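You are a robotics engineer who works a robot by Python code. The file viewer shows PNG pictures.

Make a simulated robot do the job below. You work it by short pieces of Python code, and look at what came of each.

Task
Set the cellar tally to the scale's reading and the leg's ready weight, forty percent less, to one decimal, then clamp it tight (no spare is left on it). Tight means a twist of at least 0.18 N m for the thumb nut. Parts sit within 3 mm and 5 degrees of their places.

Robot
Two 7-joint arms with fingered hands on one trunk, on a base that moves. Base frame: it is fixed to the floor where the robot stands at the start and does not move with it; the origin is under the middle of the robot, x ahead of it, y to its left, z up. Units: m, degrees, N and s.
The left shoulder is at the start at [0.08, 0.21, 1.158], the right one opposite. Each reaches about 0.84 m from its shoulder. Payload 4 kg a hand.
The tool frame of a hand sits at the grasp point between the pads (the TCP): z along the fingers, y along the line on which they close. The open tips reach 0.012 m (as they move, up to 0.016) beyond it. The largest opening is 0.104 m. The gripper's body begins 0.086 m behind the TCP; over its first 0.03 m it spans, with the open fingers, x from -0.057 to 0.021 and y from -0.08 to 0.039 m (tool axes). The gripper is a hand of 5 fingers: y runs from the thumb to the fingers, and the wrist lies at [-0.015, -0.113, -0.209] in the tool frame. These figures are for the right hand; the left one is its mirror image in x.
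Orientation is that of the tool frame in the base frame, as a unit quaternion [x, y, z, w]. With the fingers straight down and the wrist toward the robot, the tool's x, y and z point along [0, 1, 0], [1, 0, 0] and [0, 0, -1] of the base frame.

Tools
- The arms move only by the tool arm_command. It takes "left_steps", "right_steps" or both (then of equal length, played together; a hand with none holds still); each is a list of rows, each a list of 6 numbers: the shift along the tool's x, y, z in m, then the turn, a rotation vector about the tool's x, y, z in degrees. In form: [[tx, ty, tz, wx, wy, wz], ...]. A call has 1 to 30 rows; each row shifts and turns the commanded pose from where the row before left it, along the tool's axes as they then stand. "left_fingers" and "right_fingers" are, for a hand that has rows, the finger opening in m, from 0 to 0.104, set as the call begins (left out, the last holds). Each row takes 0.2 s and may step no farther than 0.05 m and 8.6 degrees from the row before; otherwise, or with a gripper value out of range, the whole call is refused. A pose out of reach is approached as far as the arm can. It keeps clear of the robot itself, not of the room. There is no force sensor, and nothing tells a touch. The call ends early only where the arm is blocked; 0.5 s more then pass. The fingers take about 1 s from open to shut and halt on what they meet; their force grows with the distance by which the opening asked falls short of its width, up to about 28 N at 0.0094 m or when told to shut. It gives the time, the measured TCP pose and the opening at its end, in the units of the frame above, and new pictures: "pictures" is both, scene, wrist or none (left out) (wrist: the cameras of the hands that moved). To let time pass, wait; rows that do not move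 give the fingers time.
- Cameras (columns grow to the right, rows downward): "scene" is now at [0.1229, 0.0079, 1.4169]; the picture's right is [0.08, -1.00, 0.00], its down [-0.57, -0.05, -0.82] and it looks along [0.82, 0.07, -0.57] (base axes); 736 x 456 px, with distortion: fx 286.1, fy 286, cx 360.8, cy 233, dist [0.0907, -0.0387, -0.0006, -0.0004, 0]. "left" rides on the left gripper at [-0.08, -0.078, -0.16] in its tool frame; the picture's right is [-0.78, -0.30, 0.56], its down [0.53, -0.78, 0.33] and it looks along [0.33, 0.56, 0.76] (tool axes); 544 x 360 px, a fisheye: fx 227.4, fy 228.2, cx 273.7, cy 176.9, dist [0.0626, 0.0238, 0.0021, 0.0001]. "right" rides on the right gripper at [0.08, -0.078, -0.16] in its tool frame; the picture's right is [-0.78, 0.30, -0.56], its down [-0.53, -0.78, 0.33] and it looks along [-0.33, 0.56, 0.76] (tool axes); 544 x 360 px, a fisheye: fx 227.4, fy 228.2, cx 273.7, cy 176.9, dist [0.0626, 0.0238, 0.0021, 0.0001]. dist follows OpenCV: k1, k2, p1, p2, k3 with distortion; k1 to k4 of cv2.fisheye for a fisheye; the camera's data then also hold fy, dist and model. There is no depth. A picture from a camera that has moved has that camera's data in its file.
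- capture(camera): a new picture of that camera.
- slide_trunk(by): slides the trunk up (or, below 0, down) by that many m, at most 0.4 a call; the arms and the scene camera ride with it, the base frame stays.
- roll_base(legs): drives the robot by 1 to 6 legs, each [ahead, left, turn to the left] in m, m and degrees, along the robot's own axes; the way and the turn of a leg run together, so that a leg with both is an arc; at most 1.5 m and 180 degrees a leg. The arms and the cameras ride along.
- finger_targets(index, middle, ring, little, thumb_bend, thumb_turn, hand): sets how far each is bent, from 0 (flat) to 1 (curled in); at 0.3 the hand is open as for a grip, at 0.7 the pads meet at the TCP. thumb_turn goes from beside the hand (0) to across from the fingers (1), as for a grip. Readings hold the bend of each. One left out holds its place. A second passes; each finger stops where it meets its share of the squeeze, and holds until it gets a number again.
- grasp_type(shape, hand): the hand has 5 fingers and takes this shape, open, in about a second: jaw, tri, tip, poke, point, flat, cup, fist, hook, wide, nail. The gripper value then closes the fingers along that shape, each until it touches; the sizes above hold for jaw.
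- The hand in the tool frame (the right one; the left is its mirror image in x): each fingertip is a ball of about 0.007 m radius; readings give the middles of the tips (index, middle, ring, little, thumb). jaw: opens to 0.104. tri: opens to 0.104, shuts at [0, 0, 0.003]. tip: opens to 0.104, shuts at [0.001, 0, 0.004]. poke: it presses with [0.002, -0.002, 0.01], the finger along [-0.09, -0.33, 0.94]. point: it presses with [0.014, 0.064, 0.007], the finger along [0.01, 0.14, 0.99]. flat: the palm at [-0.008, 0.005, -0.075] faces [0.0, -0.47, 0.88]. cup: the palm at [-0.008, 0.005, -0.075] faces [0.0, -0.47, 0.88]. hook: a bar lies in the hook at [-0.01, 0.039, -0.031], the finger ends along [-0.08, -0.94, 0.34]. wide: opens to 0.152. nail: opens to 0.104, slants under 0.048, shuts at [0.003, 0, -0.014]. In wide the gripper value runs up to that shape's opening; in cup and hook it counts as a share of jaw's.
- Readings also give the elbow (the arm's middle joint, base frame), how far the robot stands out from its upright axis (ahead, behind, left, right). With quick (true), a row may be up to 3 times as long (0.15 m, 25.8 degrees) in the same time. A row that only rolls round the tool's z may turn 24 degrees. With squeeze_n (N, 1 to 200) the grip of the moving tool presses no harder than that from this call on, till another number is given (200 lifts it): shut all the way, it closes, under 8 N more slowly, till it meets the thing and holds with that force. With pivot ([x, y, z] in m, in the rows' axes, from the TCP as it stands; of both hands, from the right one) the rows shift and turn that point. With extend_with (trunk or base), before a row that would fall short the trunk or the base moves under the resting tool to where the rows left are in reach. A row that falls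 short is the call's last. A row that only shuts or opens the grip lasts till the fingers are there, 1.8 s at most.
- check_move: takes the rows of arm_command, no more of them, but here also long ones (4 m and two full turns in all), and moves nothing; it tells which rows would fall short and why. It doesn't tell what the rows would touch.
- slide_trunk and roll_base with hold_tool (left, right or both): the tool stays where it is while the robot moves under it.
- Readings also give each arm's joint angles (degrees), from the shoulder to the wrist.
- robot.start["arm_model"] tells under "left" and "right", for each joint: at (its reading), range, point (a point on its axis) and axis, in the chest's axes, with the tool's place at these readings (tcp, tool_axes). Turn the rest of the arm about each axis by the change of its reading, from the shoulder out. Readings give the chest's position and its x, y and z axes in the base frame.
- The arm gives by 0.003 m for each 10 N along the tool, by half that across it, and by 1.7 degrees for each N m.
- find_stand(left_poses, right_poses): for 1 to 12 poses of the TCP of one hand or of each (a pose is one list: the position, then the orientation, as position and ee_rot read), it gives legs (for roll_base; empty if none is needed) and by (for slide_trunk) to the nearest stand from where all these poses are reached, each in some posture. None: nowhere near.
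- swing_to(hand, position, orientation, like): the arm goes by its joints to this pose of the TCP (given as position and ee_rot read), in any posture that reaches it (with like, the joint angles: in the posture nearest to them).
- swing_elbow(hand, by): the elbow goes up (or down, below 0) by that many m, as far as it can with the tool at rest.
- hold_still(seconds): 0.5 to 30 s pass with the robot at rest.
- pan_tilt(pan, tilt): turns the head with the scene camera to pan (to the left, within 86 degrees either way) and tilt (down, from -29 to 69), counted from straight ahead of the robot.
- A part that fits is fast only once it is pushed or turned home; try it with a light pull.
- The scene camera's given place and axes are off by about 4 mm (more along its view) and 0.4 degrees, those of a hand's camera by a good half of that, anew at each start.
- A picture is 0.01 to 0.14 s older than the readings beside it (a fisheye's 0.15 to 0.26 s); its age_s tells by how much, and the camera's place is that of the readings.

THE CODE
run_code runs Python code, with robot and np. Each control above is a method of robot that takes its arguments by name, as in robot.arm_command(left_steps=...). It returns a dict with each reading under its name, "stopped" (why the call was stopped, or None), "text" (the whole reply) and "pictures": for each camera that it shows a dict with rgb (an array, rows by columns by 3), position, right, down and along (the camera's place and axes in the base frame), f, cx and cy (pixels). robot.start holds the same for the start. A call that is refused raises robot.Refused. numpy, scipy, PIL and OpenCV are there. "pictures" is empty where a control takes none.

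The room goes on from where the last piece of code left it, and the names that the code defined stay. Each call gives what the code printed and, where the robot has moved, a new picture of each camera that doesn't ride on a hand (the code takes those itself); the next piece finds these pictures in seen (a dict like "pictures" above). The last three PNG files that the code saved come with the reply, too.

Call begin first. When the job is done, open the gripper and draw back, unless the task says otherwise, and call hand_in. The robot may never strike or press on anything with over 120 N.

Request:
begin()

```text
The code runs in /workdir/runs/start0.
time: 0.0
left_position: [0.4448, 0.2529, 1.2025]
left_ee_rot: [0.707, 0.707, 0.0, 0.0]
left_finger_gap: 0.1036
left_shape: jaw
left_bend: [0.3, 0.3, 0.3, 0.3, 0.3, 0.97]
left_fingertips: [[-0.0057, 0.0582, 0.0035], [0.011, 0.0593, 0.0035], [0.0291, 0.0596, -0.0005], [0.043, 0.0571, -0.0193], [0.0001, -0.0593, 0.0017]]
left_joint angles: [52.7, 99.4, -36.3, 98.7, 79.3, -115.4, 39.7]
left_elbow: [0.2514, 0.4559, 1.1903]
right_position: [0.5228, -0.1729, 1.2022]
right_ee_rot: [0.707, 0.707, 0.0, -0.001]
right_finger_gap: 0.1035
right_shape: jaw
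right_bend: [0.3, 0.3, 0.3, 0.3, 0.3, 0.97]
right_fingertips: [[0.0061, 0.058, 0.003], [-0.0111, 0.0588, 0.0043], [-0.0277, 0.0594, 0.0004], [-0.0438, 0.0569, -0.019], [-0.0001, -0.0589, 0.0019]]
right_joint angles: [29.9, 98.0, -40.2, 85.3, 60.6, -115.4, 39.2]
right_elbow: [0.3351, -0.3702, 1.1851]
trunk travel left (down, up): [-0.533, 0.307]
robot x, y, heading: [0.0013, -0.0006, 0.2]
stands out: [0.599, 0.27, 0.531, 0.447]
chest position: [0.0035, -0.0003, 1.1585]
chest axes: [[1.0, 0.0, -0.0028], [0.0, 1.0, -0.0003], [0.0028, 0.0003, 1.0]]
head pan, tilt: [4.8, 34.6]
at 0 s; pictures: scene
```

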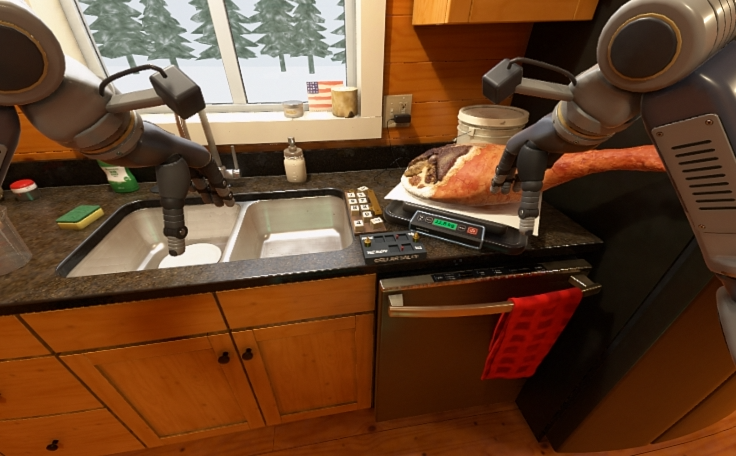

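```python
from PIL import Image
import cv2, json
def save(p,name,crop=None,s=1):
    im=Image.fromarray(p['rgb'] if isinstance(p,dict) else p)
    if crop: im=im.crop(crop)
    if s!=1: im=im.resize((int(im.width*s),int(im.height*s)),Image.LANCZOS)
    im.save(name)
print({k:(v if k not in('pictures','arm_model') else None) for k,v in robot.start.items()})
p=robot.start['pictures']['scene']
print({k:v for k,v in p.items() if k!='rgb'})
save(p,'a.png',(320,130,560,290),5)
r=robot.capture(camera='right'); pr=r['pictures']['right']; save(pr,'b.png',s=2)
print({k:v for k,v in pr.items() if k!='rgb'})
r=robot.capture(camera='left'); pl=r['pictures']['left']; save(pl,'c.png',s=2)
print(robot.start['arm_model'])
```

```text
{'stopped': None, 'text': 'time: 0.0\nleft_position: [0.4448, 0.2529, 1.2025]\nleft_ee_rot: [0.707, 0.707, 0.0, 0.0]\nleft_finger_gap: 0.1036\nleft_shape: jaw\nleft_bend: [0.3, 0.3, 0.3, 0.3, 0.3, 0.97]\nleft_fingertips: [[-0.0057, 0.0582, 0.0035], [0.011, 0.0593, 0.0035], [0.0291, 0.0596, -0.0005], [0.043, 0.0571, -0.0193], [0.0001, -0.0593, 0.0017]]\nleft_joint angles: [52.7, 99.4, -36.3, 98.7, 79.3, -115.4, 39.7]\nleft_elbow: [0.2514, 0.4559, 1.1903]\nright_position: [0.5228, -0.1729, 1.2022]\nright_ee_rot: [0.707, 0.707, 0.0, -0.001]\nright_finger_gap: 0.1035\nright_shape: jaw\nright_bend: [0.3, 0.3, 0.3, 0.3, 0.3, 0.97]\nright_fingertips: [[0.0061, 0.058, 0.003], [-0.0111, 0.0588, 0.0043], [-0.0277, 0.0594, 0.0004], [-0.0438, 0.0569, -0.019], [-0.0001, -0.0589, 0.0019]]\nright_joint angles: [29.9, 98.0, -40.2, 85.3, 60.6, -115.4, 39.2]\nright_elbow: [0.3351, -0.3702, 1.1851]\ntrunk travel left (down, up): [-0.533, 0.307]\nrobot x, y, heading: [0.0013, -0.0006, 0.2]\nstands out: [0.599, 0.27, 0.531, 0.447]\nchest position: [0.0035, -0.0003, 1.1585]\nchest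 axes: [[1.0, 0.0, -0.0028], [0.0, 1.0, -0.0003], [0.0028, 0.0003, 1.0]]\nhead pan, tilt: [4.8, 34.6]', 'time': 0.0, 'left_position': [0.4448, 0.2529, 1.2025], 'left_ee_rot': [0.707, 0.707, 0.0, 0.0], 'left_finger_gap': 0.1036, 'left_shape': 'jaw', 'left_bend': [0.3, 0.3, 0.3, 0.3, 0.3, 0.97], 'left_fingertips': [[-0.0057, 0.0582, 0.0035], [0.011, 0.0593, 0.0035], [0.0291, 0.0596, -0.0005], [0.043, 0.0571, -0.0193], [0.0001, -0.0593, 0.0017]], 'left_joint angles': [52.7, 99.4, -36.3, 98.7, 79.3, -115.4, 39.7], 'left_elbow': [0.2514, 0.4559, 1.1903], 'right_position': [0.5228, -0.1729, 1.2022], 'right_ee_rot': [0.707, 0.707, 0.0, -0.001], 'right_finger_gap': 0.1035, 'right_shape': 'jaw', 'right_bend': [0.3, 0.3, 0.3, 0.3, 0.3, 0.97], 'right_fingertips': [[0.0061, 0.058, 0.003], [-0.0111, 0.0588, 0.0043], [-0.0277, 0.0594, 0.0004], [-0.0438, 0.0569, -0.019], [-0.0001, -0.0589, 0.0019]], 'right_joint angles': [29.9, 98.0, -40.2, 85.3, 60.6, -115.4, 39.2], 'right_elbow': [0.3351, -0.3702, 1.1851], 'trunk travel left (down, up)': [-0.533, 0.307], 'robot x, y, heading': [0.0013, -0.0006, 0.2], 'stands out': [0.599, 0.27, 0.531, 0.447], 'chest position': [0.0035, -0.0003, 1.1585], 'chest axes': [[1.0, 0.0, -0.0028], [0.0, 1.0, -0.0003], [0.0028, 0.0003, 1.0]], 'head pan, tilt': [4.8, 34.6], 'pictures': None, 'arm_model': None}
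{'position': array([0.1229, 0.0079, 1.4169]), 'right': array([ 8.290e-02, -9.966e-01,  1.000e-04]), 'down': array([-0.5678, -0.0473, -0.8218]), 'along': array([ 0.819 ,  0.068 , -0.5698]), 'f': 286.1, 'cx': 360.8, 'cy': 233.0, 'fy': 286.0, 'dist': array([ 0.0907, -0.0387, -0.0006, -0.0004,  0.    ]), 'model': 'radial', 'age_s': 0.041}
{'position': array([ 0.4464, -0.0914,  1.3631]), 'right': array([ 0.2974, -0.7768,  0.5551]), 'down': array([-0.7771, -0.5347, -0.3321]), 'along': array([ 0.5547, -0.3326, -0.7627]), 'f': 227.4, 'cx': 273.7, 'cy': 176.9, 'fy': 228.2, 'dist': array([0.0626, 0.0238, 0.0021, 0.0001]), 'model': 'fisheye', 'age_s': 0.187}
{'left': {'at': [52.69, 99.37, -36.34, 98.68, 79.3, -115.38, 39.66], 'range': [[-107.0, 107.0], [-66.0, 124.0], [-147.0, 147.0], [2.0, 147.0], [-164.0, 164.0], [-115.0, 115.0], [-172.0, 172.0]], 'point': [[0.0766, 0.2096, 0.0704], [0.0768, 0.2096, 0.0004], [0.1306, 0.2802, 0.0152], [0.2483, 0.4543, 0.0339], [0.2636, 0.3848, 0.1013], [0.3238, 0.2671, 0.2567], [0.3661, 0.2672, 0.201]], 'axis': [[-0.0028, -0.0003, 1.0], [0.7954, -0.6061, 0.002], [-0.5976, -0.7847, -0.1647], [0.7008, -0.4113, -0.5829], [-0.295, 0.5769, -0.7617], [-0.5082, -0.7698, -0.3862], [-0.6046, -0.0005, 0.7965]], 'slides': [False, False, False, False, False, False, False], 'tcp': [0.438, 0.2522, 0.0479], 'tool_axes': [[-0.0002, 1.0, 0.0004], [1.0, 0.0002, 0.0035], [0.0035, 0.0004, -1.0]]}, 'right': {'at': [29.88, 97.98, -40.19, 85.31, 60.57, -115.44, 39.22], 'range': [[-107.0, 107.0], [-66.0, 124.0], [-147.0, 147.0], [2.0, 147.0], [-164.0, 164.0], [-115.0, 115.0], [-172.0, 172.0]], 'point': [[0.0766, -0.2104, 0.0702], [0.0768, -0.2104, 0.0002], [0.1541, -0.2548, 0.0129], [0.3297, -0.3707, 0.0274], [0.3415, -0.3051, 0.0994], [0.4021, -0.1889, 0.2557], [0.4445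, -0.1888, 0.2]], 'axis': [[0.0028, 0.0003, -1.0], [-0.4982, -0.8671, -0.0017], [0.8583, -0.4934, 0.1411], [-0.46, -0.6179, 0.6376], [0.2969, 0.5697, 0.7663], [0.5028, -0.7755, 0.3818], [0.6056, 0.0009, -0.7958]], 'slides': [False, False, False, False, False, False, False], 'tcp': [0.5165, -0.1736, 0.0471], 'tool_axes': [[0.0005, 1.0, 0.0015], [1.0, -0.0005, 0.0047], [0.0047, 0.0015, -1.0]]}}
at 0 s; pictures: a.png, b.png, c.png
```

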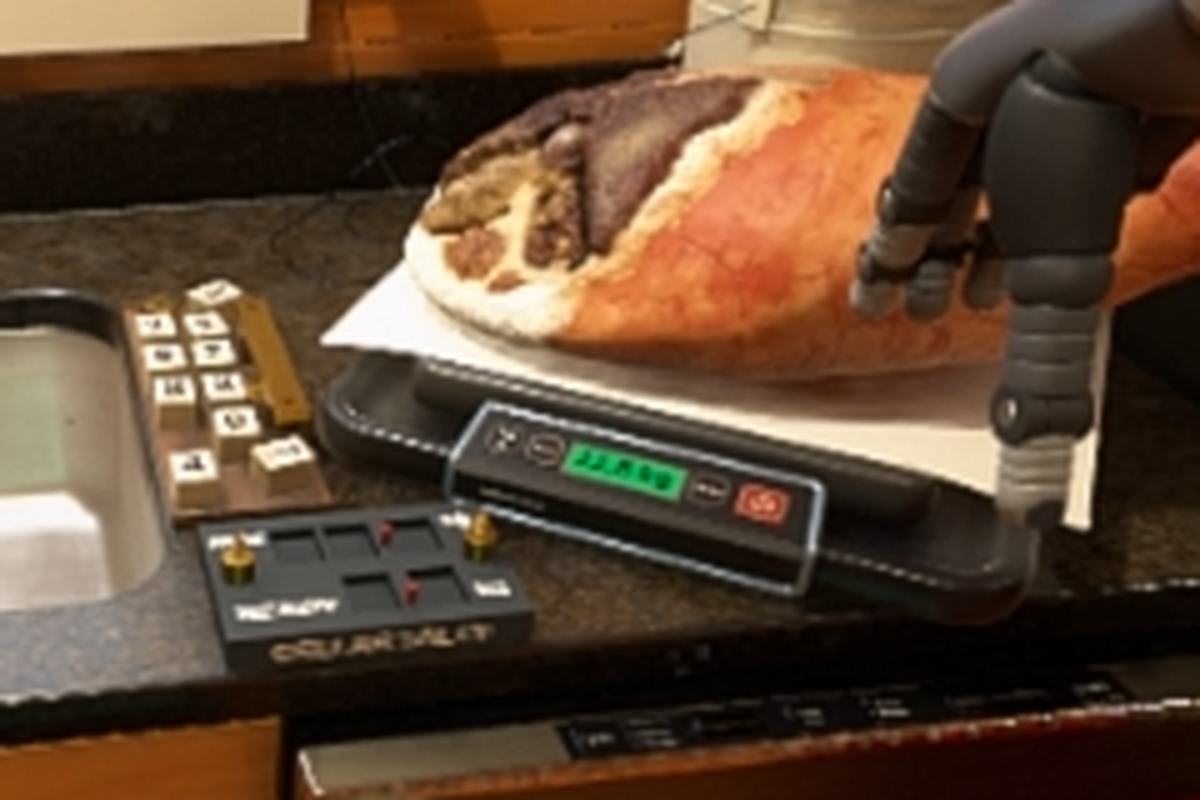

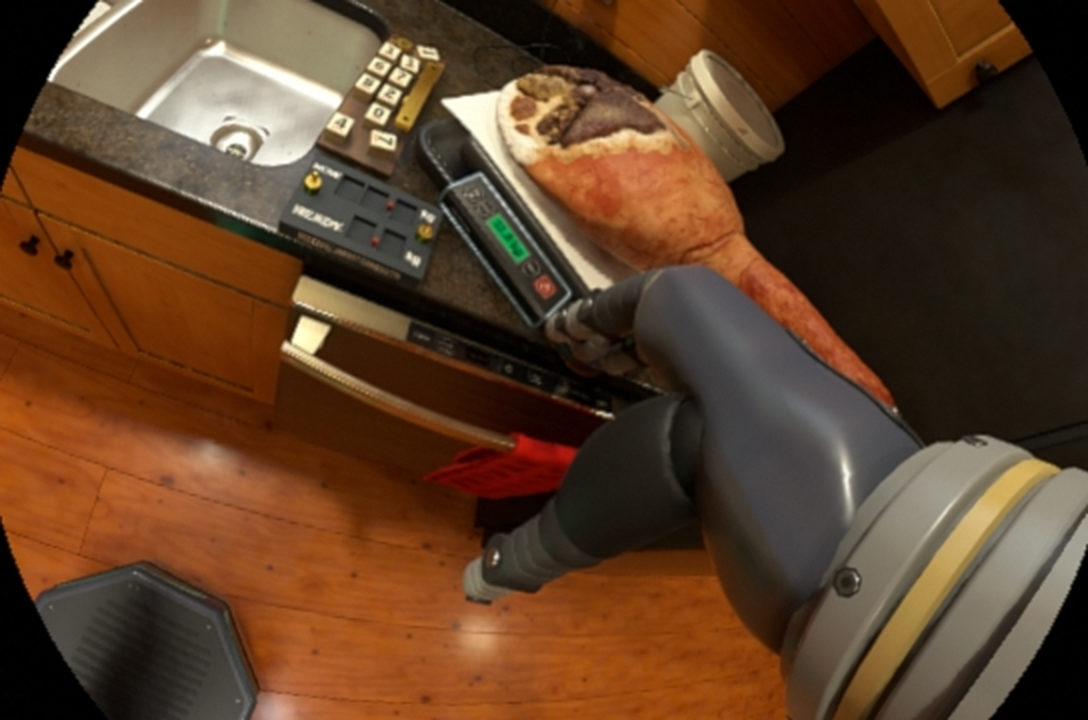

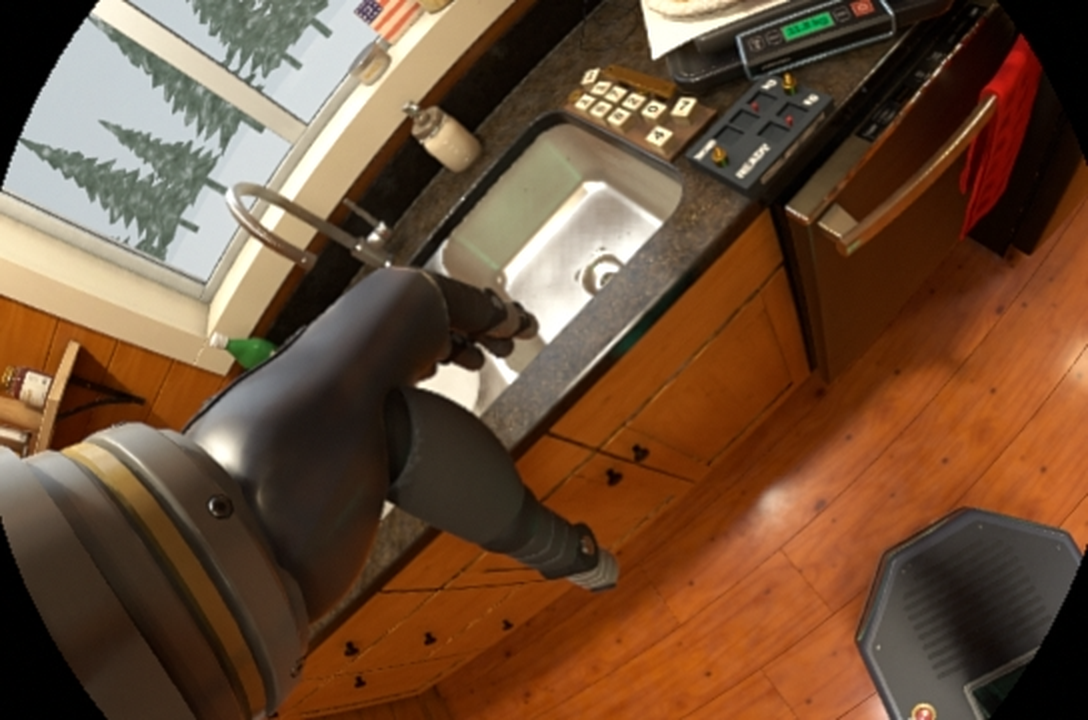

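```python
from scipy.spatial.transform import Rotation as Rot
from scipy.optimize import least_squares
np.set_printoptions(precision=4,suppress=True,linewidth=150)
def K(p): return np.array([[p['f'],0,p['cx']],[0,p.get('fy',p['f']),p['cy']],[0,0,1.]])
def Rc(p):
    M=np.array([p['right'],p['down'],p['along']],float).T
    u,s,vt=np.linalg.svd(M); return u@vt
def ray(p,uv):
    uv=np.array(uv,float).reshape(-1,1,2)
    if p['model']=='fisheye': n=cv2.fisheye.undistortPoints(uv,K(p),np.array(p['dist'],float))
    else: n=cv2.undistortPoints(uv,K(p),np.array(p['dist'],float))
    n=n.reshape(-1,2); d=np.c_[n,np.ones(len(n))]@Rc(p).T
    return d/np.linalg.norm(d,axis=1)[:,None]
def proj(p,X):
    X=np.array(X,float).reshape(-1,3); c=(X-p['position'])@Rc(p)
    if p['model']=='fisheye':
        r=np.hypot(c[:,0],c[:,1])+1e-12; th=np.arctan2(r,c[:,2]); k=p['dist']
        td=th*(1+k[0]*th**2+k[1]*th**4+k[2]*th**6+k[3]*th**8)
        return np.c_[p['f']*td*c[:,0]/r+p['cx'],p['fy']*td*c[:,1]/r+p['cy']]
    x=c[:,0]/c[:,2];y=c[:,1]/c[:,2];r2=x*x+y*y;k1,k2,p1,p2,k3=p['dist']
    f=1+k1*r2+k2*r2**2+k3*r2**3
    return np.c_[p['f']*(x*f+2*p1*x*y+p2*(r2+2*x*x))+p['cx'],p['fy']*(y*f+p1*(r2+2*y*y)+2*p2*x*y)+p['cy']]
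def onz(p,uv,z):
    d=ray(p,uv); t=(z-p['position'][2])/d[:,2]; return p['position']+d*t[:,None]
def tri(obs):
    A=np.zeros((3,3));b=np.zeros(3)
    for p,uv in obs:
        d=ray(p,uv)[0];M=np.eye(3)-np.outer(d,d);A+=M;b+=M@p['position']
    X=np.linalg.solve(A,b)
    return X,[np.round(proj(p,X)[0]-np.array(uv),1).tolist() for p,uv in obs]
def ortho(p,c,z,half=(0.1,0.1),res=0.00025,ang=0):
    # top view: up = +x (rotated by ang), right = -y
    H=int(2*half[0]/res);W=int(2*half[1]/res)
    a=np.radians(ang);ex=np.array([np.cos(a),np.sin(a),0]);ey=np.array([-np.sin(a),np.cos(a),0])
    v,u=np.mgrid[0:H,0:W]
    X=np.array([c[0],c[1],z])+((H/2-v)*res)[...,None]*ex+((W/2-u)*res)[...,None]*ey
    m=proj(p,X.reshape(-1,3)).reshape(H,W,2).astype(np.float32)
    return cv2.remap(p['rgb'],m[...,0],m[...,1],cv2.INTER_CUBIC)
p0=p
print(tri([(p0,(320+237/5,130+545/5)),(pr,(313/2,178/2)),(pl,(719/2,150/2))]))
print(tri([(p0,(320+481/5,130+520/5)),(pr,(427/2,228/2)),(pl,(788/2,79/2))]))
print(tri([(p0,(320+195/5,130+465/5)),(pr,(340/2,125/2)),(pl,(659/2,136/2))]))
print(tri([(p0,(320+625/5,130+470/5)),(pr,(509/2,240/2)),(pl,(807/2,25/2))]))
```

```text
(array([0.7509, 0.0501, 0.9664]), [[-2.9, -1.7], [2.4, 1.1], [2.3, 1.0]])
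(array([ 0.79  , -0.0813,  0.9608]), [[-3.7, -0.9], [3.0, 1.1], [2.1, 0.6]])
(array([0.8551, 0.0842, 0.9482]), [[-3.3, -1.2], [2.3, 0.7], [2.5, 0.3]])
(array([ 0.8615, -0.1723,  0.9529]), [[-3.3, -0.9], [3.0, 0.6], [2.0, 1.4]])
at 0 s; pictures: none, as the robot has not moved
```

```python
save(ortho(p0,(0.8,0),0.92,(0.4,0.6),0.001),'a.png')
save(ortho(pr,(0.8,0),0.92,(0.4,0.6),0.001),'b.png')
print(tri([(p0,(390,312)),(pr,(286/2,347/2)),(pl,(845/2,250/2))]))
print(onz(p0,[(0,314),(375,268),(600,243)],0.92))
print(onz(pr,[(250/2,650/2),(145/2,563/2)],0.3))
```

```text
(array([ 0.6294, -0.0187,  0.8245]), [[-3.0, -2.1], [2.4, 2.4], [0.7, 0.9]])
[[ 0.4776  0.7933  0.92  ]
 [ 0.6817  0.0174  0.92  ]
 [ 0.8432 -0.6021  0.92  ]]
[[ 0.2057 -0.1808  0.3   ]
 [ 0.2658  0.0791  0.3   ]]
at 0 s; pictures: a.png, b.png
```

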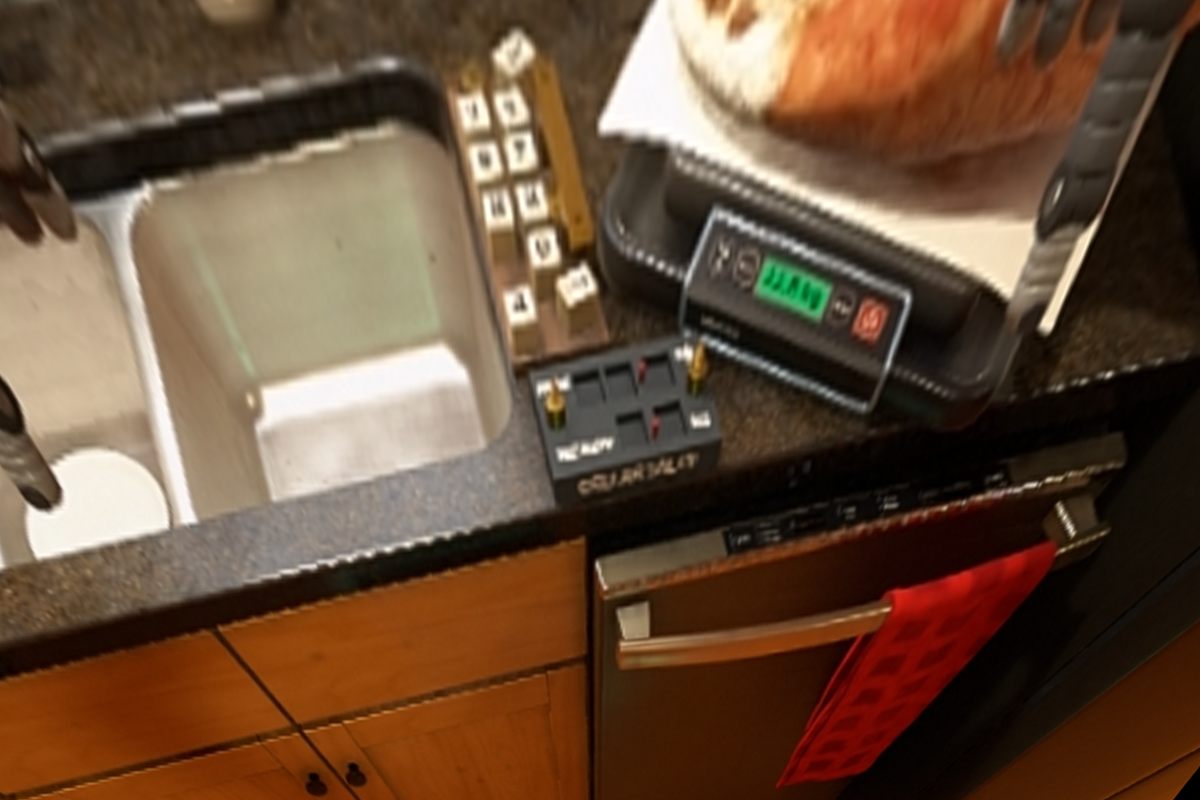

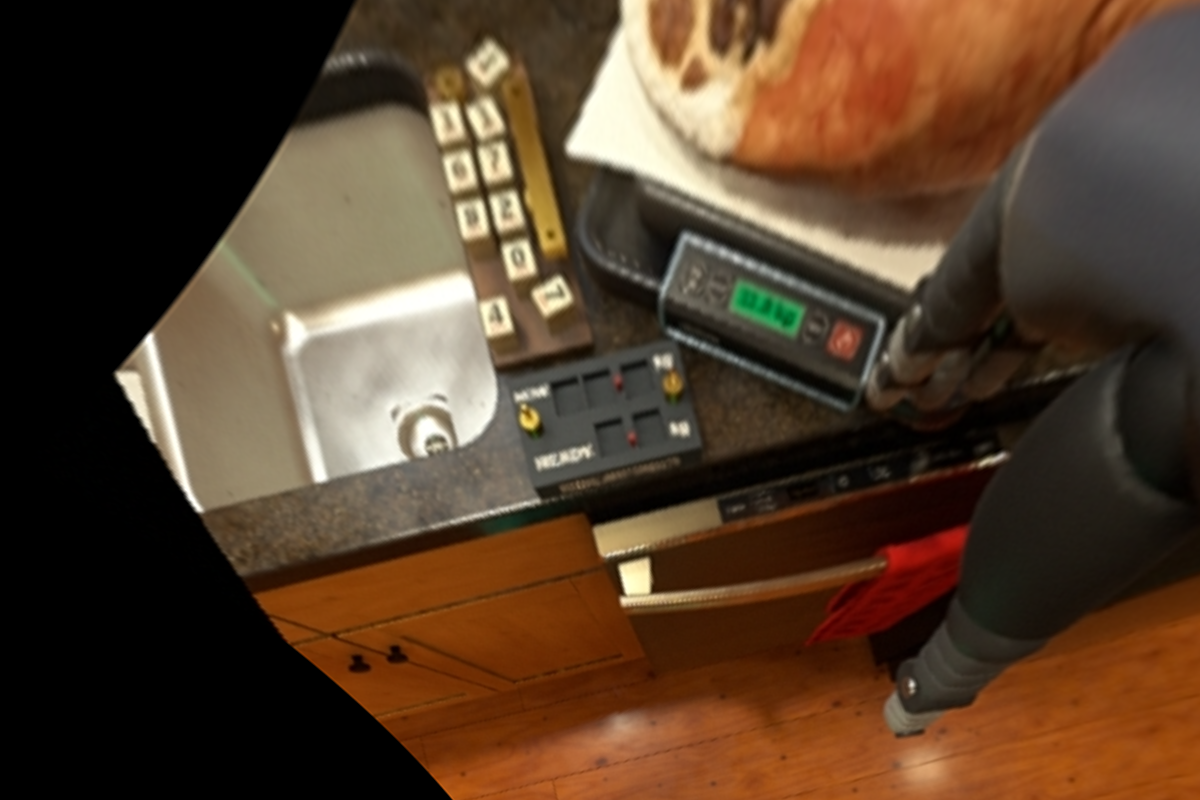

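```python
r=robot.roll_base(legs=[[0.243,-0.019,0],[0,0,14.5]])
print(r['text'])
r=robot.pan_tilt(pan=-12,tilt=45); p1=r['pictures']['scene']
save(p1,'a.png',(250,120,490,330),5)
pr1=robot.capture(camera='right')['pictures']['right']; save(pr1,'b.png',s=2)
pl1=robot.capture(camera='left')['pictures']['left']; save(pl1,'c.png',s=2)
```

```text
time: 3.1
left_position: [0.6101, 0.3368, 1.2036]
left_ee_rot: [0.611, 0.791, -0.001, -0.002]
left_finger_gap: 0.1036
left_shape: jaw
left_bend: [0.3, 0.3, 0.3, 0.3, 0.3, 0.97]
left_fingertips: [[-0.0057, 0.0582, 0.0035], [0.011, 0.0593, 0.0035], [0.0291, 0.0596, -0.0005], [0.043, 0.0571, -0.0193], [0.0001, -0.0593, 0.0017]]
left_joint angles: [52.6, 99.4, -36.4, 98.5, 79.3, -115.4, 39.6]
left_elbow: [0.3706, 0.4855, 1.1905]
right_position: [0.7936, -0.0534, 1.2036]
right_ee_rot: [0.612, 0.791, -0.001, -0.001]
right_finger_gap: 0.1035
right_shape: jaw
right_bend: [0.3, 0.3, 0.3, 0.3, 0.3, 0.97]
right_fingertips: [[0.0061, 0.058, 0.003], [-0.0111, 0.0588, 0.0043], [-0.0277, 0.0594, 0.0004], [-0.0438, 0.0569, -0.019], [-0.0001, -0.0589, 0.0019]]
right_joint angles: [29.8, 98.0, -40.2, 85.2, 60.6, -115.5, 39.1]
right_elbow: [0.658, -0.2936, 1.185]
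trunk travel left (down, up): [-0.533, 0.307]
robot x, y, heading: [0.2417, -0.0142, 14.6]
stands out: [0.6, 0.27, 0.53, 0.448]
chest position: [0.2467, -0.019, 1.1574]
chest axes: [[0.9676, 0.2524, -0.0031], [-0.2524, 0.9676, 0.0003], [0.0031, 0.0005, 1.0]]
head pan, tilt: [4.8, 34.6]
at 4 s; pictures: scene, a.png, b.png, c.png
```

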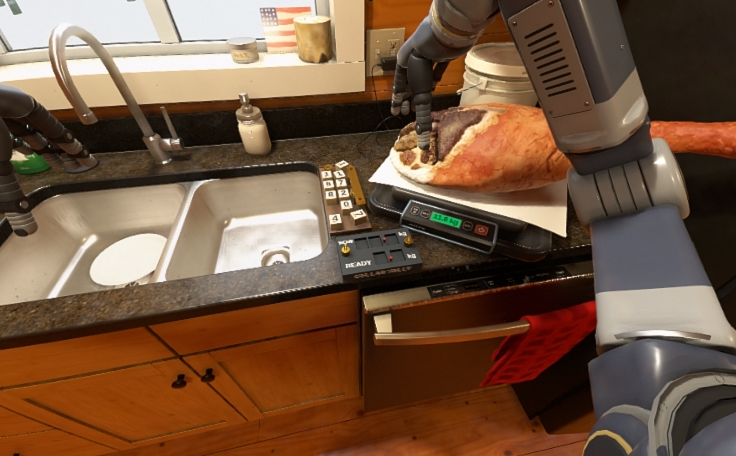

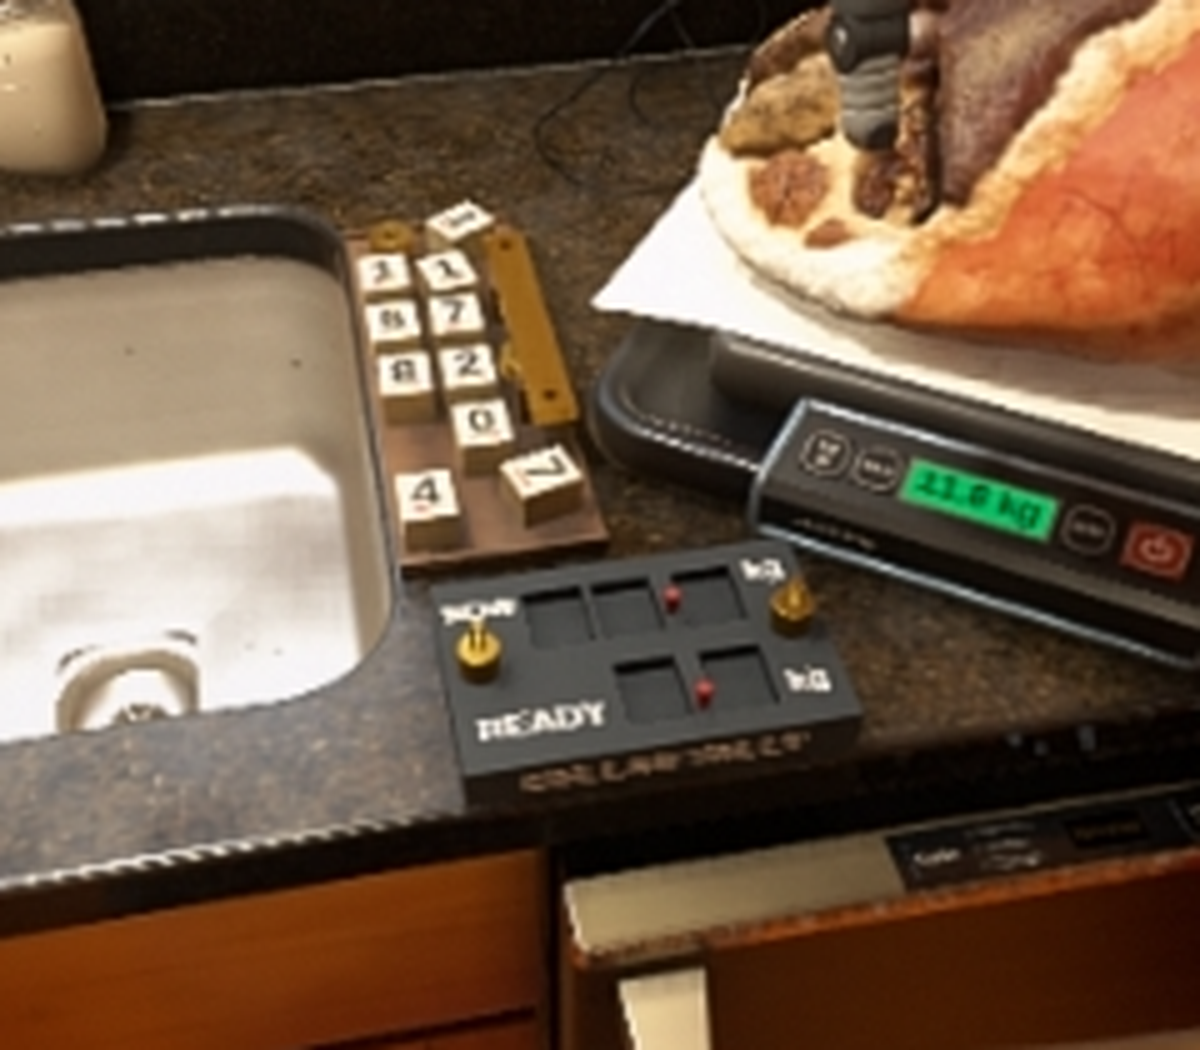

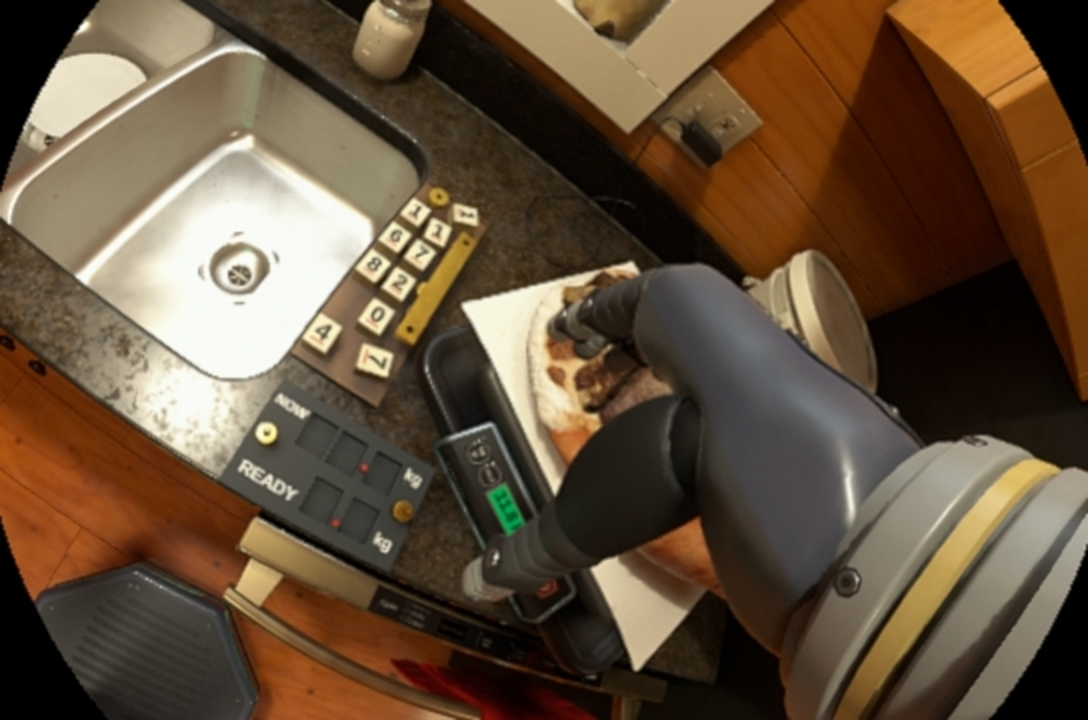

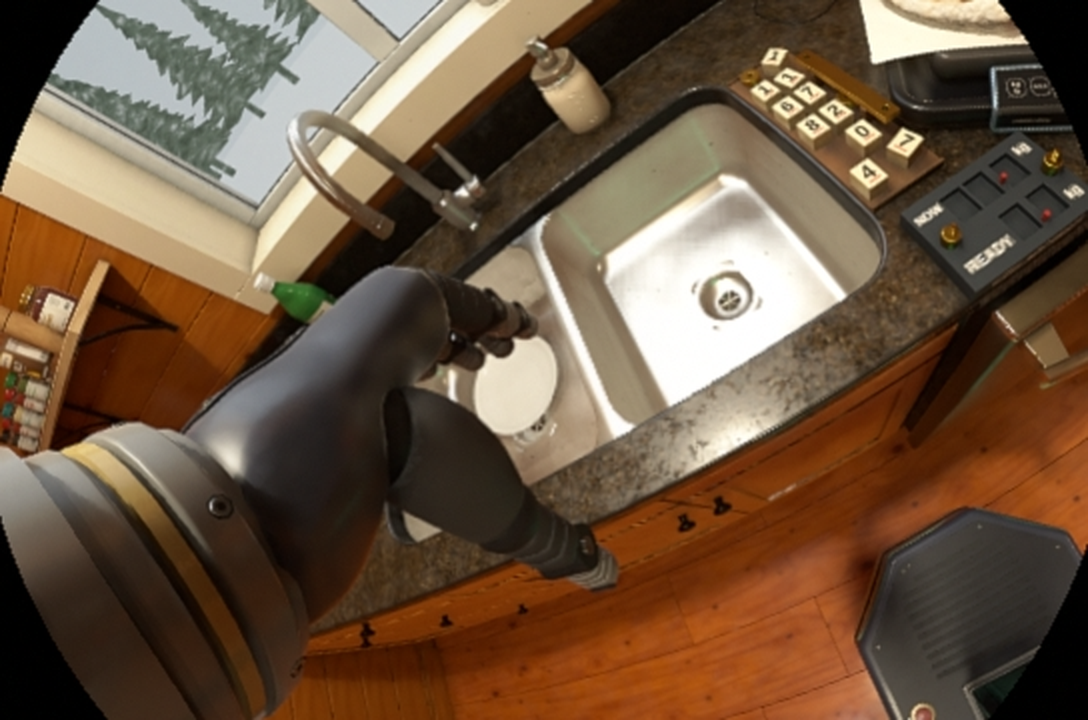

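```python
TH=np.radians(14.6)
RW=Rot.from_euler('z',TH).as_matrix()
def W(X): return np.array(X,float)@RW      # base->work
def B(X): return np.array(X,float)@RW.T    # work->base
R0=np.array([[0,1,0],[1,0,0],[0,0,-1.]])
def ori(yaw=0,pitch=0,roll=0):
    # yaw about vertical (left +) in work frame; pitch about tool x, roll about tool y
    return RW@Rot.from_euler('z',yaw,degrees=True).as_matrix()@R0@Rot.from_euler('x',pitch,degrees=True).as_matrix()@Rot.from_euler('y',roll,degrees=True).as_matrix()
S={'r':r}
CMD={}
def meas(h,r=None):
    r=r or S['r']; return np.array(r[h+'_position']),Rot.from_quat(r[h+'_ee_rot']).as_matrix()
def rows_between(P0,Q0,P1,Q1,step=0.03,astep=7):
    rv=Rot.from_matrix(Q0.T@Q1).as_rotvec()
    n=int(max(1,np.ceil(np.linalg.norm(P1-P0)/step),np.ceil(np.degrees(np.linalg.norm(rv))/astep)))
    rows=[];Q=Q0.copy()
    for i in range(n):
        rows.append(list(Q.T@(P1-P0)/n)+list(np.degrees(rv/n)))
        Q=Q@Rot.from_rotvec(rv/n).as_matrix()
    return [[float(a) for a in x] for x in rows]
def st(h):
    r=S['r'];P,Q=meas(h)
    e=Rot.from_matrix(RW.T@Q@R0.T).as_euler('zyx',degrees=True)
    print(h,'t',r['time'],'W',W(P),'yaw/..',np.round(e,1),'gap',r[h+'_finger_gap'],'J',r[h+'_joint angles'],'stopped',r['stopped'])
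def go(h,Pw,Q=None,step=0.03,astep=7,fing=None,sq=None,pad=0,quiet=False,frommeas=False):
    if h not in CMD or frommeas: CMD[h]=meas(h)
    P0,Q0=CMD[h]; Q=Q0 if Q is None else Q
    P1=P0 if Pw is None else B(Pw)
    rows=rows_between(P0,Q0,P1,Q,step,astep)+[[0]*6]*pad
    while rows:
        kw={h+'_steps':rows[:30]}
        if fing is not None: kw[h+'_fingers']=fing
        if sq is not None: kw['squeeze_n']=sq
        r=robot.arm_command(**kw); S['r']=r; rows=rows[30:]
        if r['stopped']:
            print('STOPPED',r['stopped']); CMD[h]=meas(h); st(h); return r
    CMD[h]=(P1,Q)
    if not quiet: st(h)
    return r
def cap(c):
    r=robot.capture(camera=c); return r['pictures'][c]
def orthoW(p,cw,z,half=(0.1,0.1),res=0.00025):
    return ortho(p,B([cw[0],cw[1],0]),z,half,res,np.degrees(TH))
def triW(obs):
    X,e=tri(obs); return W(X),e
def onzW(p,uv,z): return W(onz(p,uv,z))
def projW(p,X): return proj(p,B(X))
st('right');st('left')
print(triW([(pr1,(266/2,433/2)),(pl1,(950/2,232/2)),(p1,(250+478/5,120+645/5))]))
print(triW([(pr1,(403/2,511/2)),(pl1,(1053/2,158/2)),(p1,(250+793/5,120+598/5))]))
print(triW([(pr1,(439/2,197/2)),(pl1,(750/2,77/2)),(p1,(250+391/5,120+235/5))]))
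print(triW([(pr1,(322/2,333/2)),(pl1,(868/2,172/2)),(p1,(250+426/5,120+492/5))]))
print(triW([(pr1,(375/2,265/2)),(pl1,(812/2,125/2)),(p1,(250+404/5,120+372/5))]))
r=go('right',[0.74,-0.24,1.08],ori(0))
print(r['text'])
pr2=cap('right'); save(pr2,'b.png',s=2)
```

```text
right t 4.2 W [ 0.7531 -0.2517  1.2029] yaw/.. [-0.1  0.2  0. ] gap 0.1035 J [29.9, 98.0, -40.2, 85.2, 60.6, -115.5, 39.2] stopped None
left t 4.2 W [0.6741 0.1734 1.203 ] yaw/.. [0.  0.2 0.1] gap 0.1036 J [52.6, 99.4, -36.4, 98.5, 79.3, -115.4, 39.6] stopped None
(array([ 0.7455, -0.1422,  0.9526]), [[3.7, -0.2], [2.5, 2.7], [-3.0, -1.2]])
(array([ 0.7438, -0.2801,  0.9519]), [[3.7, -0.2], [2.3, 2.8], [-3.0, -0.7]])
(array([ 1.0968, -0.1484,  0.931 ]), [[2.0, 0.9], [1.1, 0.6], [-2.5, -0.4]])
(array([ 0.8535, -0.1349,  0.9444]), [[3.2, 0.2], [2.2, 2.1], [-2.9, -0.9]])
(array([ 0.9519, -0.1378,  0.9411]), [[2.6, 0.5], [1.6, 1.5], [-2.5, -0.8]])
right t 6.4 W [ 0.7403 -0.2424  1.0801] yaw/.. [-0.1  0.2  0. ] gap 0.1038 J [41.4, 90.7, -59.8, 102.7, 65.0, -98.9, 52.4] stopped None
time: 6.4
left_position: [0.6085, 0.3376, 1.203]
left_ee_rot: [0.611, 0.791, -0.001, -0.002]
left_finger_gap: 0.1036
left_shape: jaw
left_bend: [0.3, 0.3, 0.3, 0.3, 0.3, 0.97]
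left_fingertips: [[-0.0057, 0.0582, 0.0035], [0.011, 0.0593, 0.0035], [0.0291, 0.0596, -0.0005], [0.043, 0.0571, -0.0193], [0.0001, -0.0593, 0.0017]]
left_joint angles: [52.4, 100.3, -36.0, 97.5, 79.6, -115.7, 39.4]
left_elbow: [0.3743, 0.4834, 1.1907]
right_position: [0.7775, -0.048, 1.0801]
right_ee_rot: [0.612, 0.791, -0.001, -0.001]
right_finger_gap: 0.1038
right_shape: jaw
right_bend: [0.3, 0.3, 0.3, 0.3, 0.3, 0.97]
right_fingertips: [[0.0061, 0.058, 0.003], [-0.0111, 0.0588, 0.0043], [-0.0277, 0.0594, 0.0004], [-0.0438, 0.0569, -0.019], [-0.0001, -0.0589, 0.0019]]
right_joint angles: [41.4, 90.7, -59.8, 102.7, 65.0, -98.9, 52.4]
right_elbow: [0.6343, -0.3538, 1.1452]
right joints allow a turn about the tool's z of: [50.0, -140.0]
trunk travel left (down, up): [-0.533, 0.307]
robot x, y, heading: [0.2417, -0.0142, 14.6]
stands out: [0.586, 0.27, 0.53, 0.496]
chest position: [0.2455, -0.0179, 1.1515]
chest axes: [[0.9677, 0.2522, -0.0026], [-0.2522, 0.9677, -0.0002], [0.0024, 0.0009, 1.0]]
head pan, tilt: [-12.0, 45.0]
at 6 s; pictures: scene, b.png
```

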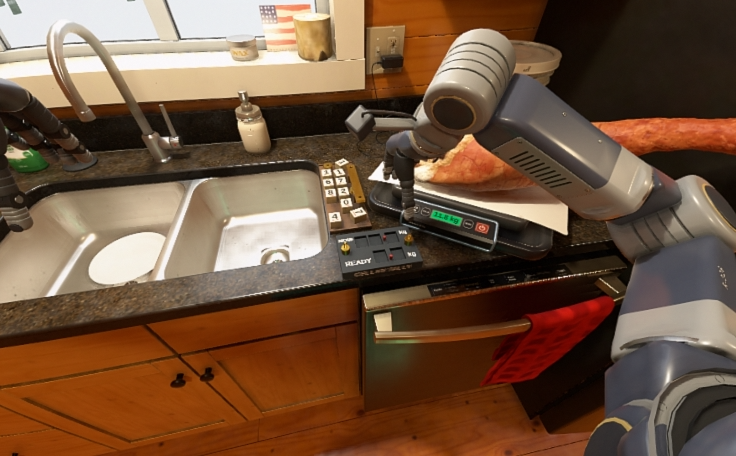

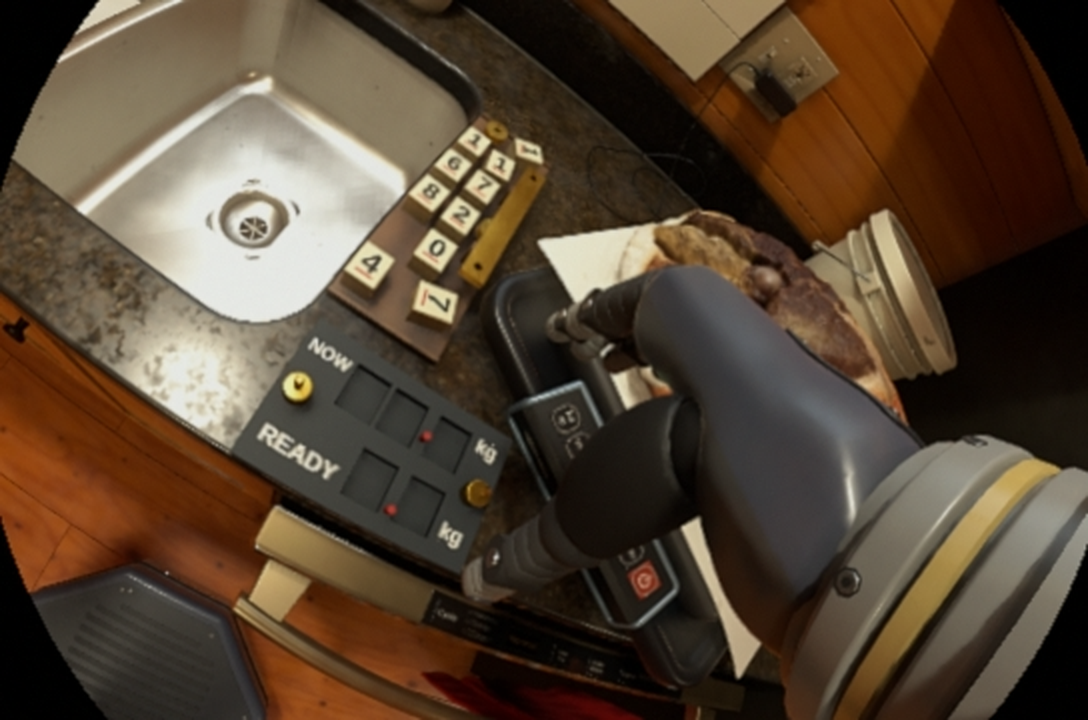

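```python
ims=[]
for sh in ['tip','tri','nail']:
    r=robot.grasp_type(shape=sh,hand='right'); S['r']=r
    print(sh,'open',r['right_finger_gap'],r['right_bend'],r['right_fingertips'])
    for g in [0.05,0.04,0.03,0.02,0.0]:
        r=go('right',None,fing=g,pad=3,quiet=True)
        print(sh,g,r['right_finger_gap'],r['right_bend'],r['right_fingertips'])
        if g==0.03: ims.append(np.hstack([cap('right')['rgb'][90:330,160:400],cv2.resize(cap('scene')['rgb'][110:230,340:460],(240,240),interpolation=cv2.INTER_CUBIC)]))
save(np.vstack(ims),'a.png',s=2)
```

```text
tip open 0.0974 [0.31, 0.9, 0.93, 0.92, 0.33, 0.97] [[-0.0001, 0.0575, 0.0015], [-0.009, -0.0036, -0.0427], [-0.0243, -0.0067, -0.0521], [-0.0354, -0.0092, -0.0543], [-0.0001, -0.0589, 0.0019]]
tip 0.05 0.0494 [0.5, 0.93, 0.95, 0.96, 0.51, 1.0] [[-0.0001, 0.0309, 0.0038], [-0.0084, -0.004, -0.0466], [-0.0259, -0.007, -0.0553], [-0.0373, -0.0071, -0.0602], [-0.0003, -0.0332, 0.0029]]
tip 0.04 0.0417 [0.54, 0.93, 0.95, 0.96, 0.54, 1.0] [[0.0004, 0.0267, 0.0037], [-0.0097, -0.0036, -0.047], [-0.0259, -0.007, -0.0553], [-0.0368, -0.0079, -0.0621], [0.0001, -0.028, 0.0037]]
tip 0.03 0.029 [0.58, 0.93, 0.95, 0.96, 0.59, 1.0] [[0.0003, 0.022, 0.0036], [-0.0097, -0.0036, -0.047], [-0.0259, -0.007, -0.0553], [-0.0363, -0.0092, -0.0623], [0.0003, -0.0229, 0.003]]
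tip 0.02 0.0197 [0.62, 0.93, 0.95, 0.96, 0.62, 1.0] [[0.0002, 0.0174, 0.0039], [-0.0079, -0.0037, -0.0475], [-0.0263, -0.0078, -0.056], [-0.0372, -0.0075, -0.0623], [0.0002, -0.018, 0.0032]]
tip 0.0 0.0 [0.7, 0.95, 0.97, 0.98, 0.7, 1.0] [[0.0021, 0.0012, 0.0046], [-0.0078, -0.0035, -0.0507], [-0.0255, -0.0064, -0.0575], [-0.0362, -0.0086, -0.0645], [-0.0011, -0.0098, 0.0039]]
tri open 0.0978 [0.32, 0.32, 0.96, 0.97, 0.33, 0.97] [[0.0078, 0.0559, 0.0044], [-0.0081, 0.0561, 0.0038], [-0.0253, -0.0077, -0.0563], [-0.0363, -0.0081, -0.0636], [0.0001, -0.0539, 0.0036]]
tri 0.05 0.0498 [0.51, 0.51, 0.95, 0.96, 0.5, 1.0] [[0.0093, 0.0315, 0.0038], [-0.0084, 0.0319, 0.004], [-0.0246, -0.007, -0.0544], [-0.0361, -0.0078, -0.0611], [-0.0005, -0.0331, 0.0027]]
tri 0.04 0.0386 [0.55, 0.55, 0.95, 0.96, 0.55, 1.0] [[0.0092, 0.0263, 0.004], [-0.0089, 0.0267, 0.0038], [-0.0246, -0.007, -0.0544], [-0.0362, -0.0079, -0.0619], [0.0006, -0.0286, 0.0033]]
tri 0.03 0.0296 [0.59, 0.59, 0.95, 0.96, 0.59, 1.0] [[0.0095, 0.0221, 0.004], [-0.0091, 0.0217, 0.0041], [-0.0246, -0.007, -0.0544], [-0.0374, -0.0078, -0.0621], [-0.0008, -0.0227, 0.0029]]
tri 0.02 0.0182 [0.61, 0.62, 0.95, 0.96, 0.63, 1.0] [[0.0096, 0.0173, 0.0044], [-0.0092, 0.0177, 0.0041], [-0.0246, -0.007, -0.0544], [-0.0363, -0.0085, -0.0619], [-0.0001, -0.0184, 0.0037]]
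tri 0.0 0.0002 [0.71, 0.72, 0.99, 1.0, 0.73, 1.0] [[0.0077, 0.0031, 0.0046], [-0.0093, 0.0028, 0.0017], [-0.0251, -0.0066, -0.0623], [-0.0366, -0.0078, -0.0671], [-0.0003, 0.0014, 0.0014]]
nail open 0.0913 [0.33, 0.92, 0.96, 0.98, 0.35, 0.99] [[0.0031, 0.0555, 0.0035], [-0.009, -0.0053, -0.0439], [-0.0248, -0.0065, -0.0563], [-0.0364, -0.0076, -0.0633], [0.0001, -0.0514, 0.0034]]
nail 0.05 0.0504 [0.58, 0.93, 0.95, 0.96, 0.38, 1.0] [[0.001, 0.032, -0.013], [-0.0091, -0.0049, -0.0467], [-0.0248, -0.0065, -0.0563], [-0.0358, -0.0078, -0.062], [0.0007, -0.0314, -0.0129]]
nail 0.04 0.0405 [0.64, 0.93, 0.95, 0.96, 0.43, 1.0] [[0.0009, 0.027, -0.0141], [-0.0091, -0.0049, -0.0467], [-0.0249, -0.0073, -0.0553], [-0.0362, -0.0079, -0.0617], [0.002, -0.0286, -0.0146]]
nail 0.03 0.0301 [0.7, 0.93, 0.95, 0.96, 0.5, 1.0] [[0.002, 0.0219, -0.0135], [-0.0091, -0.0049, -0.0467], [-0.0255, -0.0075, -0.0561], [-0.0361, -0.008, -0.0625], [0.0023, -0.0219, -0.0154]]
nail 0.02 0.0194 [0.72, 0.93, 0.95, 0.96, 0.5, 1.0] [[0.0013, 0.0174, -0.0143], [-0.0091, -0.0049, -0.0467], [-0.0255, -0.0075, -0.0561], [-0.0374, -0.008, -0.0615], [0.0029, -0.0175, -0.0148]]
nail 0.0 0.0001 [0.77, 0.97, 0.99, 1.0, 0.51, 1.0] [[0.0048, 0.0027, -0.0142], [-0.009, -0.0036, -0.0527], [-0.0245, -0.0074, -0.0611], [-0.036, -0.0075, -0.0664], [0.002, -0.0073, -0.0154]]
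at 35 s; pictures: scene, a.png
```

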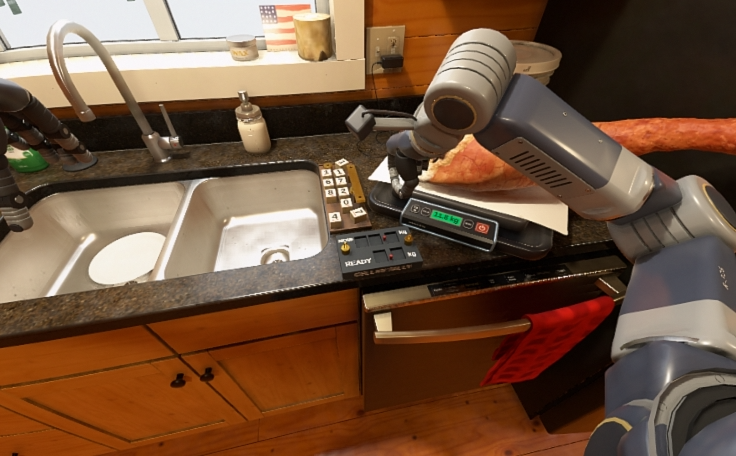

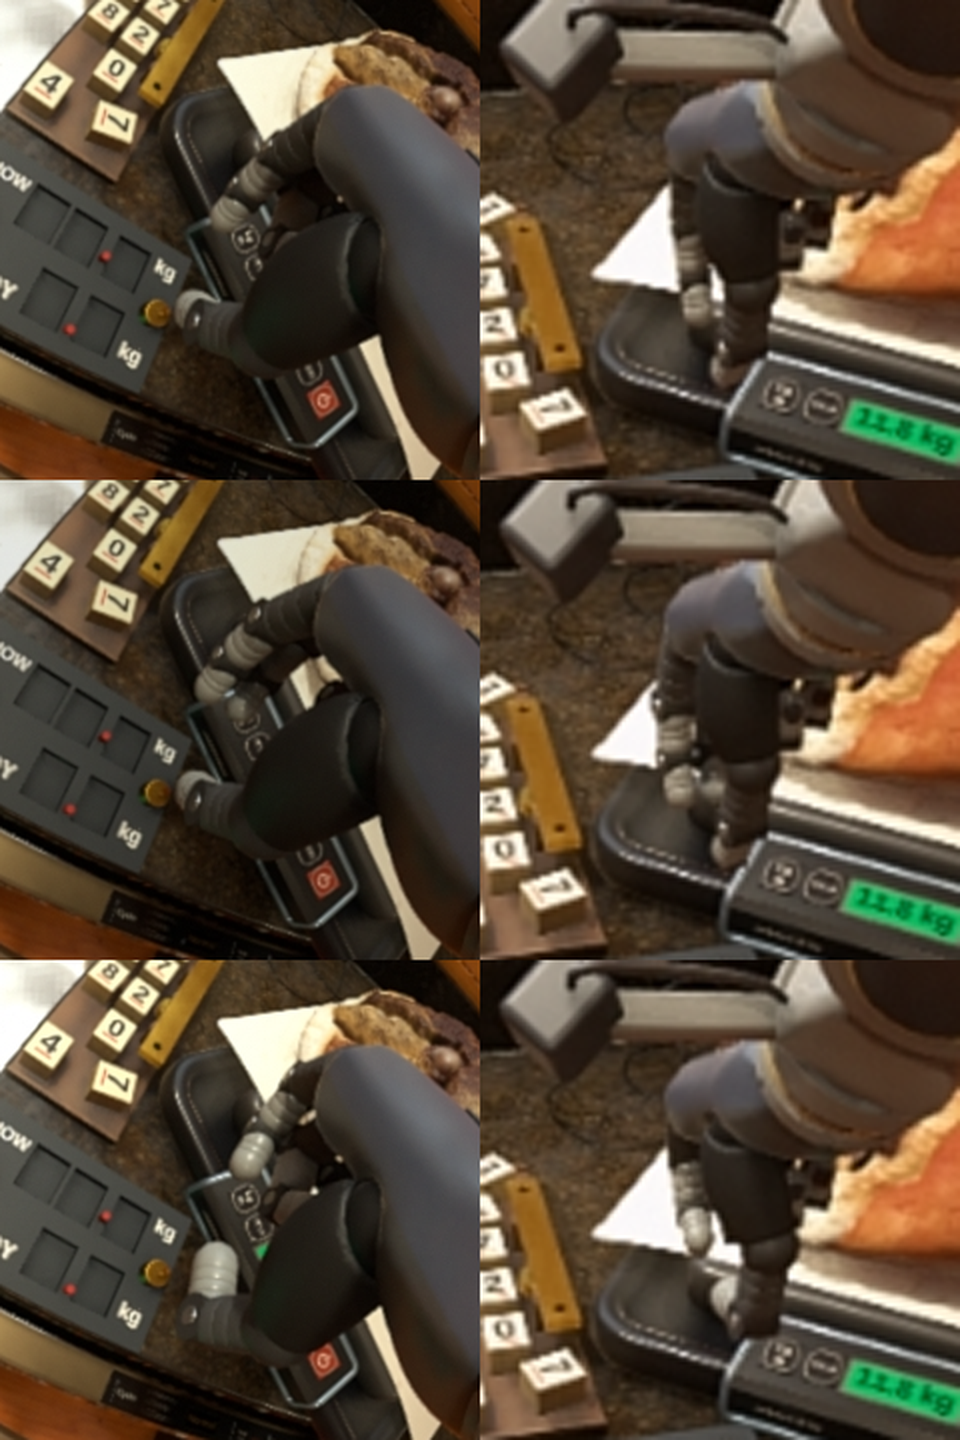

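```python
r=robot.grasp_type(shape='tip',hand='right'); S['r']=r
go('right',None,fing=0.05,pad=2,quiet=True)
V=[]
def snap(h='right'):
    S['r']=robot.hold_still(seconds=0.5)
    rr=robot.capture(camera=h); p=rr['pictures'][h]
    p['P'],p['Q']=meas(h,rr if h+'_position' in rr else None); p['h']=h; p['tips']=np.array(S['r'][h+'_fingertips'])
    V.append(p); return p
poses=[([0.73,-0.22,1.02],0),([0.76,-0.15,1.01],0),([0.85,-0.16,1.01],0),([0.95,-0.17,1.01],0),([1.04,-0.17,1.01],0)]
for P,y in poses:
    go('right',P,ori(y)); snap()
save(np.vstack([np.hstack([V[0]['rgb'],V[1]['rgb']]),np.hstack([V[2]['rgb'],V[3]['rgb']])]),'a.png',s=1.5)
save(V[4],'b.png',s=2.5)
```

```text
right t 41.0 W [ 0.7305 -0.2201  1.021 ] yaw/.. [-0.1  0.2  0. ] gap 0.0494 J [40.8, 84.3, -67.5, 108.5, 57.7, -95.5, 58.3] stopped None
right t 42.6 W [ 0.7593 -0.1512  1.0116] yaw/.. [-0.1  0.2  0. ] gap 0.0494 J [26.9, 83.8, -71.5, 98.9, 51.8, -94.2, 63.2] stopped None
right t 44.4 W [ 0.849  -0.1602  1.0106] yaw/.. [-0.1  0.2  0. ] gap 0.0494 J [22.1, 87.1, -71.8, 77.5, 53.7, -84.0, 51.0] stopped None
right t 46.3 W [ 0.951  -0.1729  1.0103] yaw/.. [-0.1  0.3 -0. ] gap 0.0494 J [10.7, 89.3, -69.9, 45.9, 55.0, -72.6, 34.0] stopped None
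right t 48.2 W [ 1.0141 -0.1719  1.0109] yaw/.. [ 0.  0. -0.] gap 0.0494 J [-8.5, 95.8, -65.5, 3.1, 58.0, -60.5, 12.9] stopped None
at 49 s; pictures: scene, a.png, b.png
```

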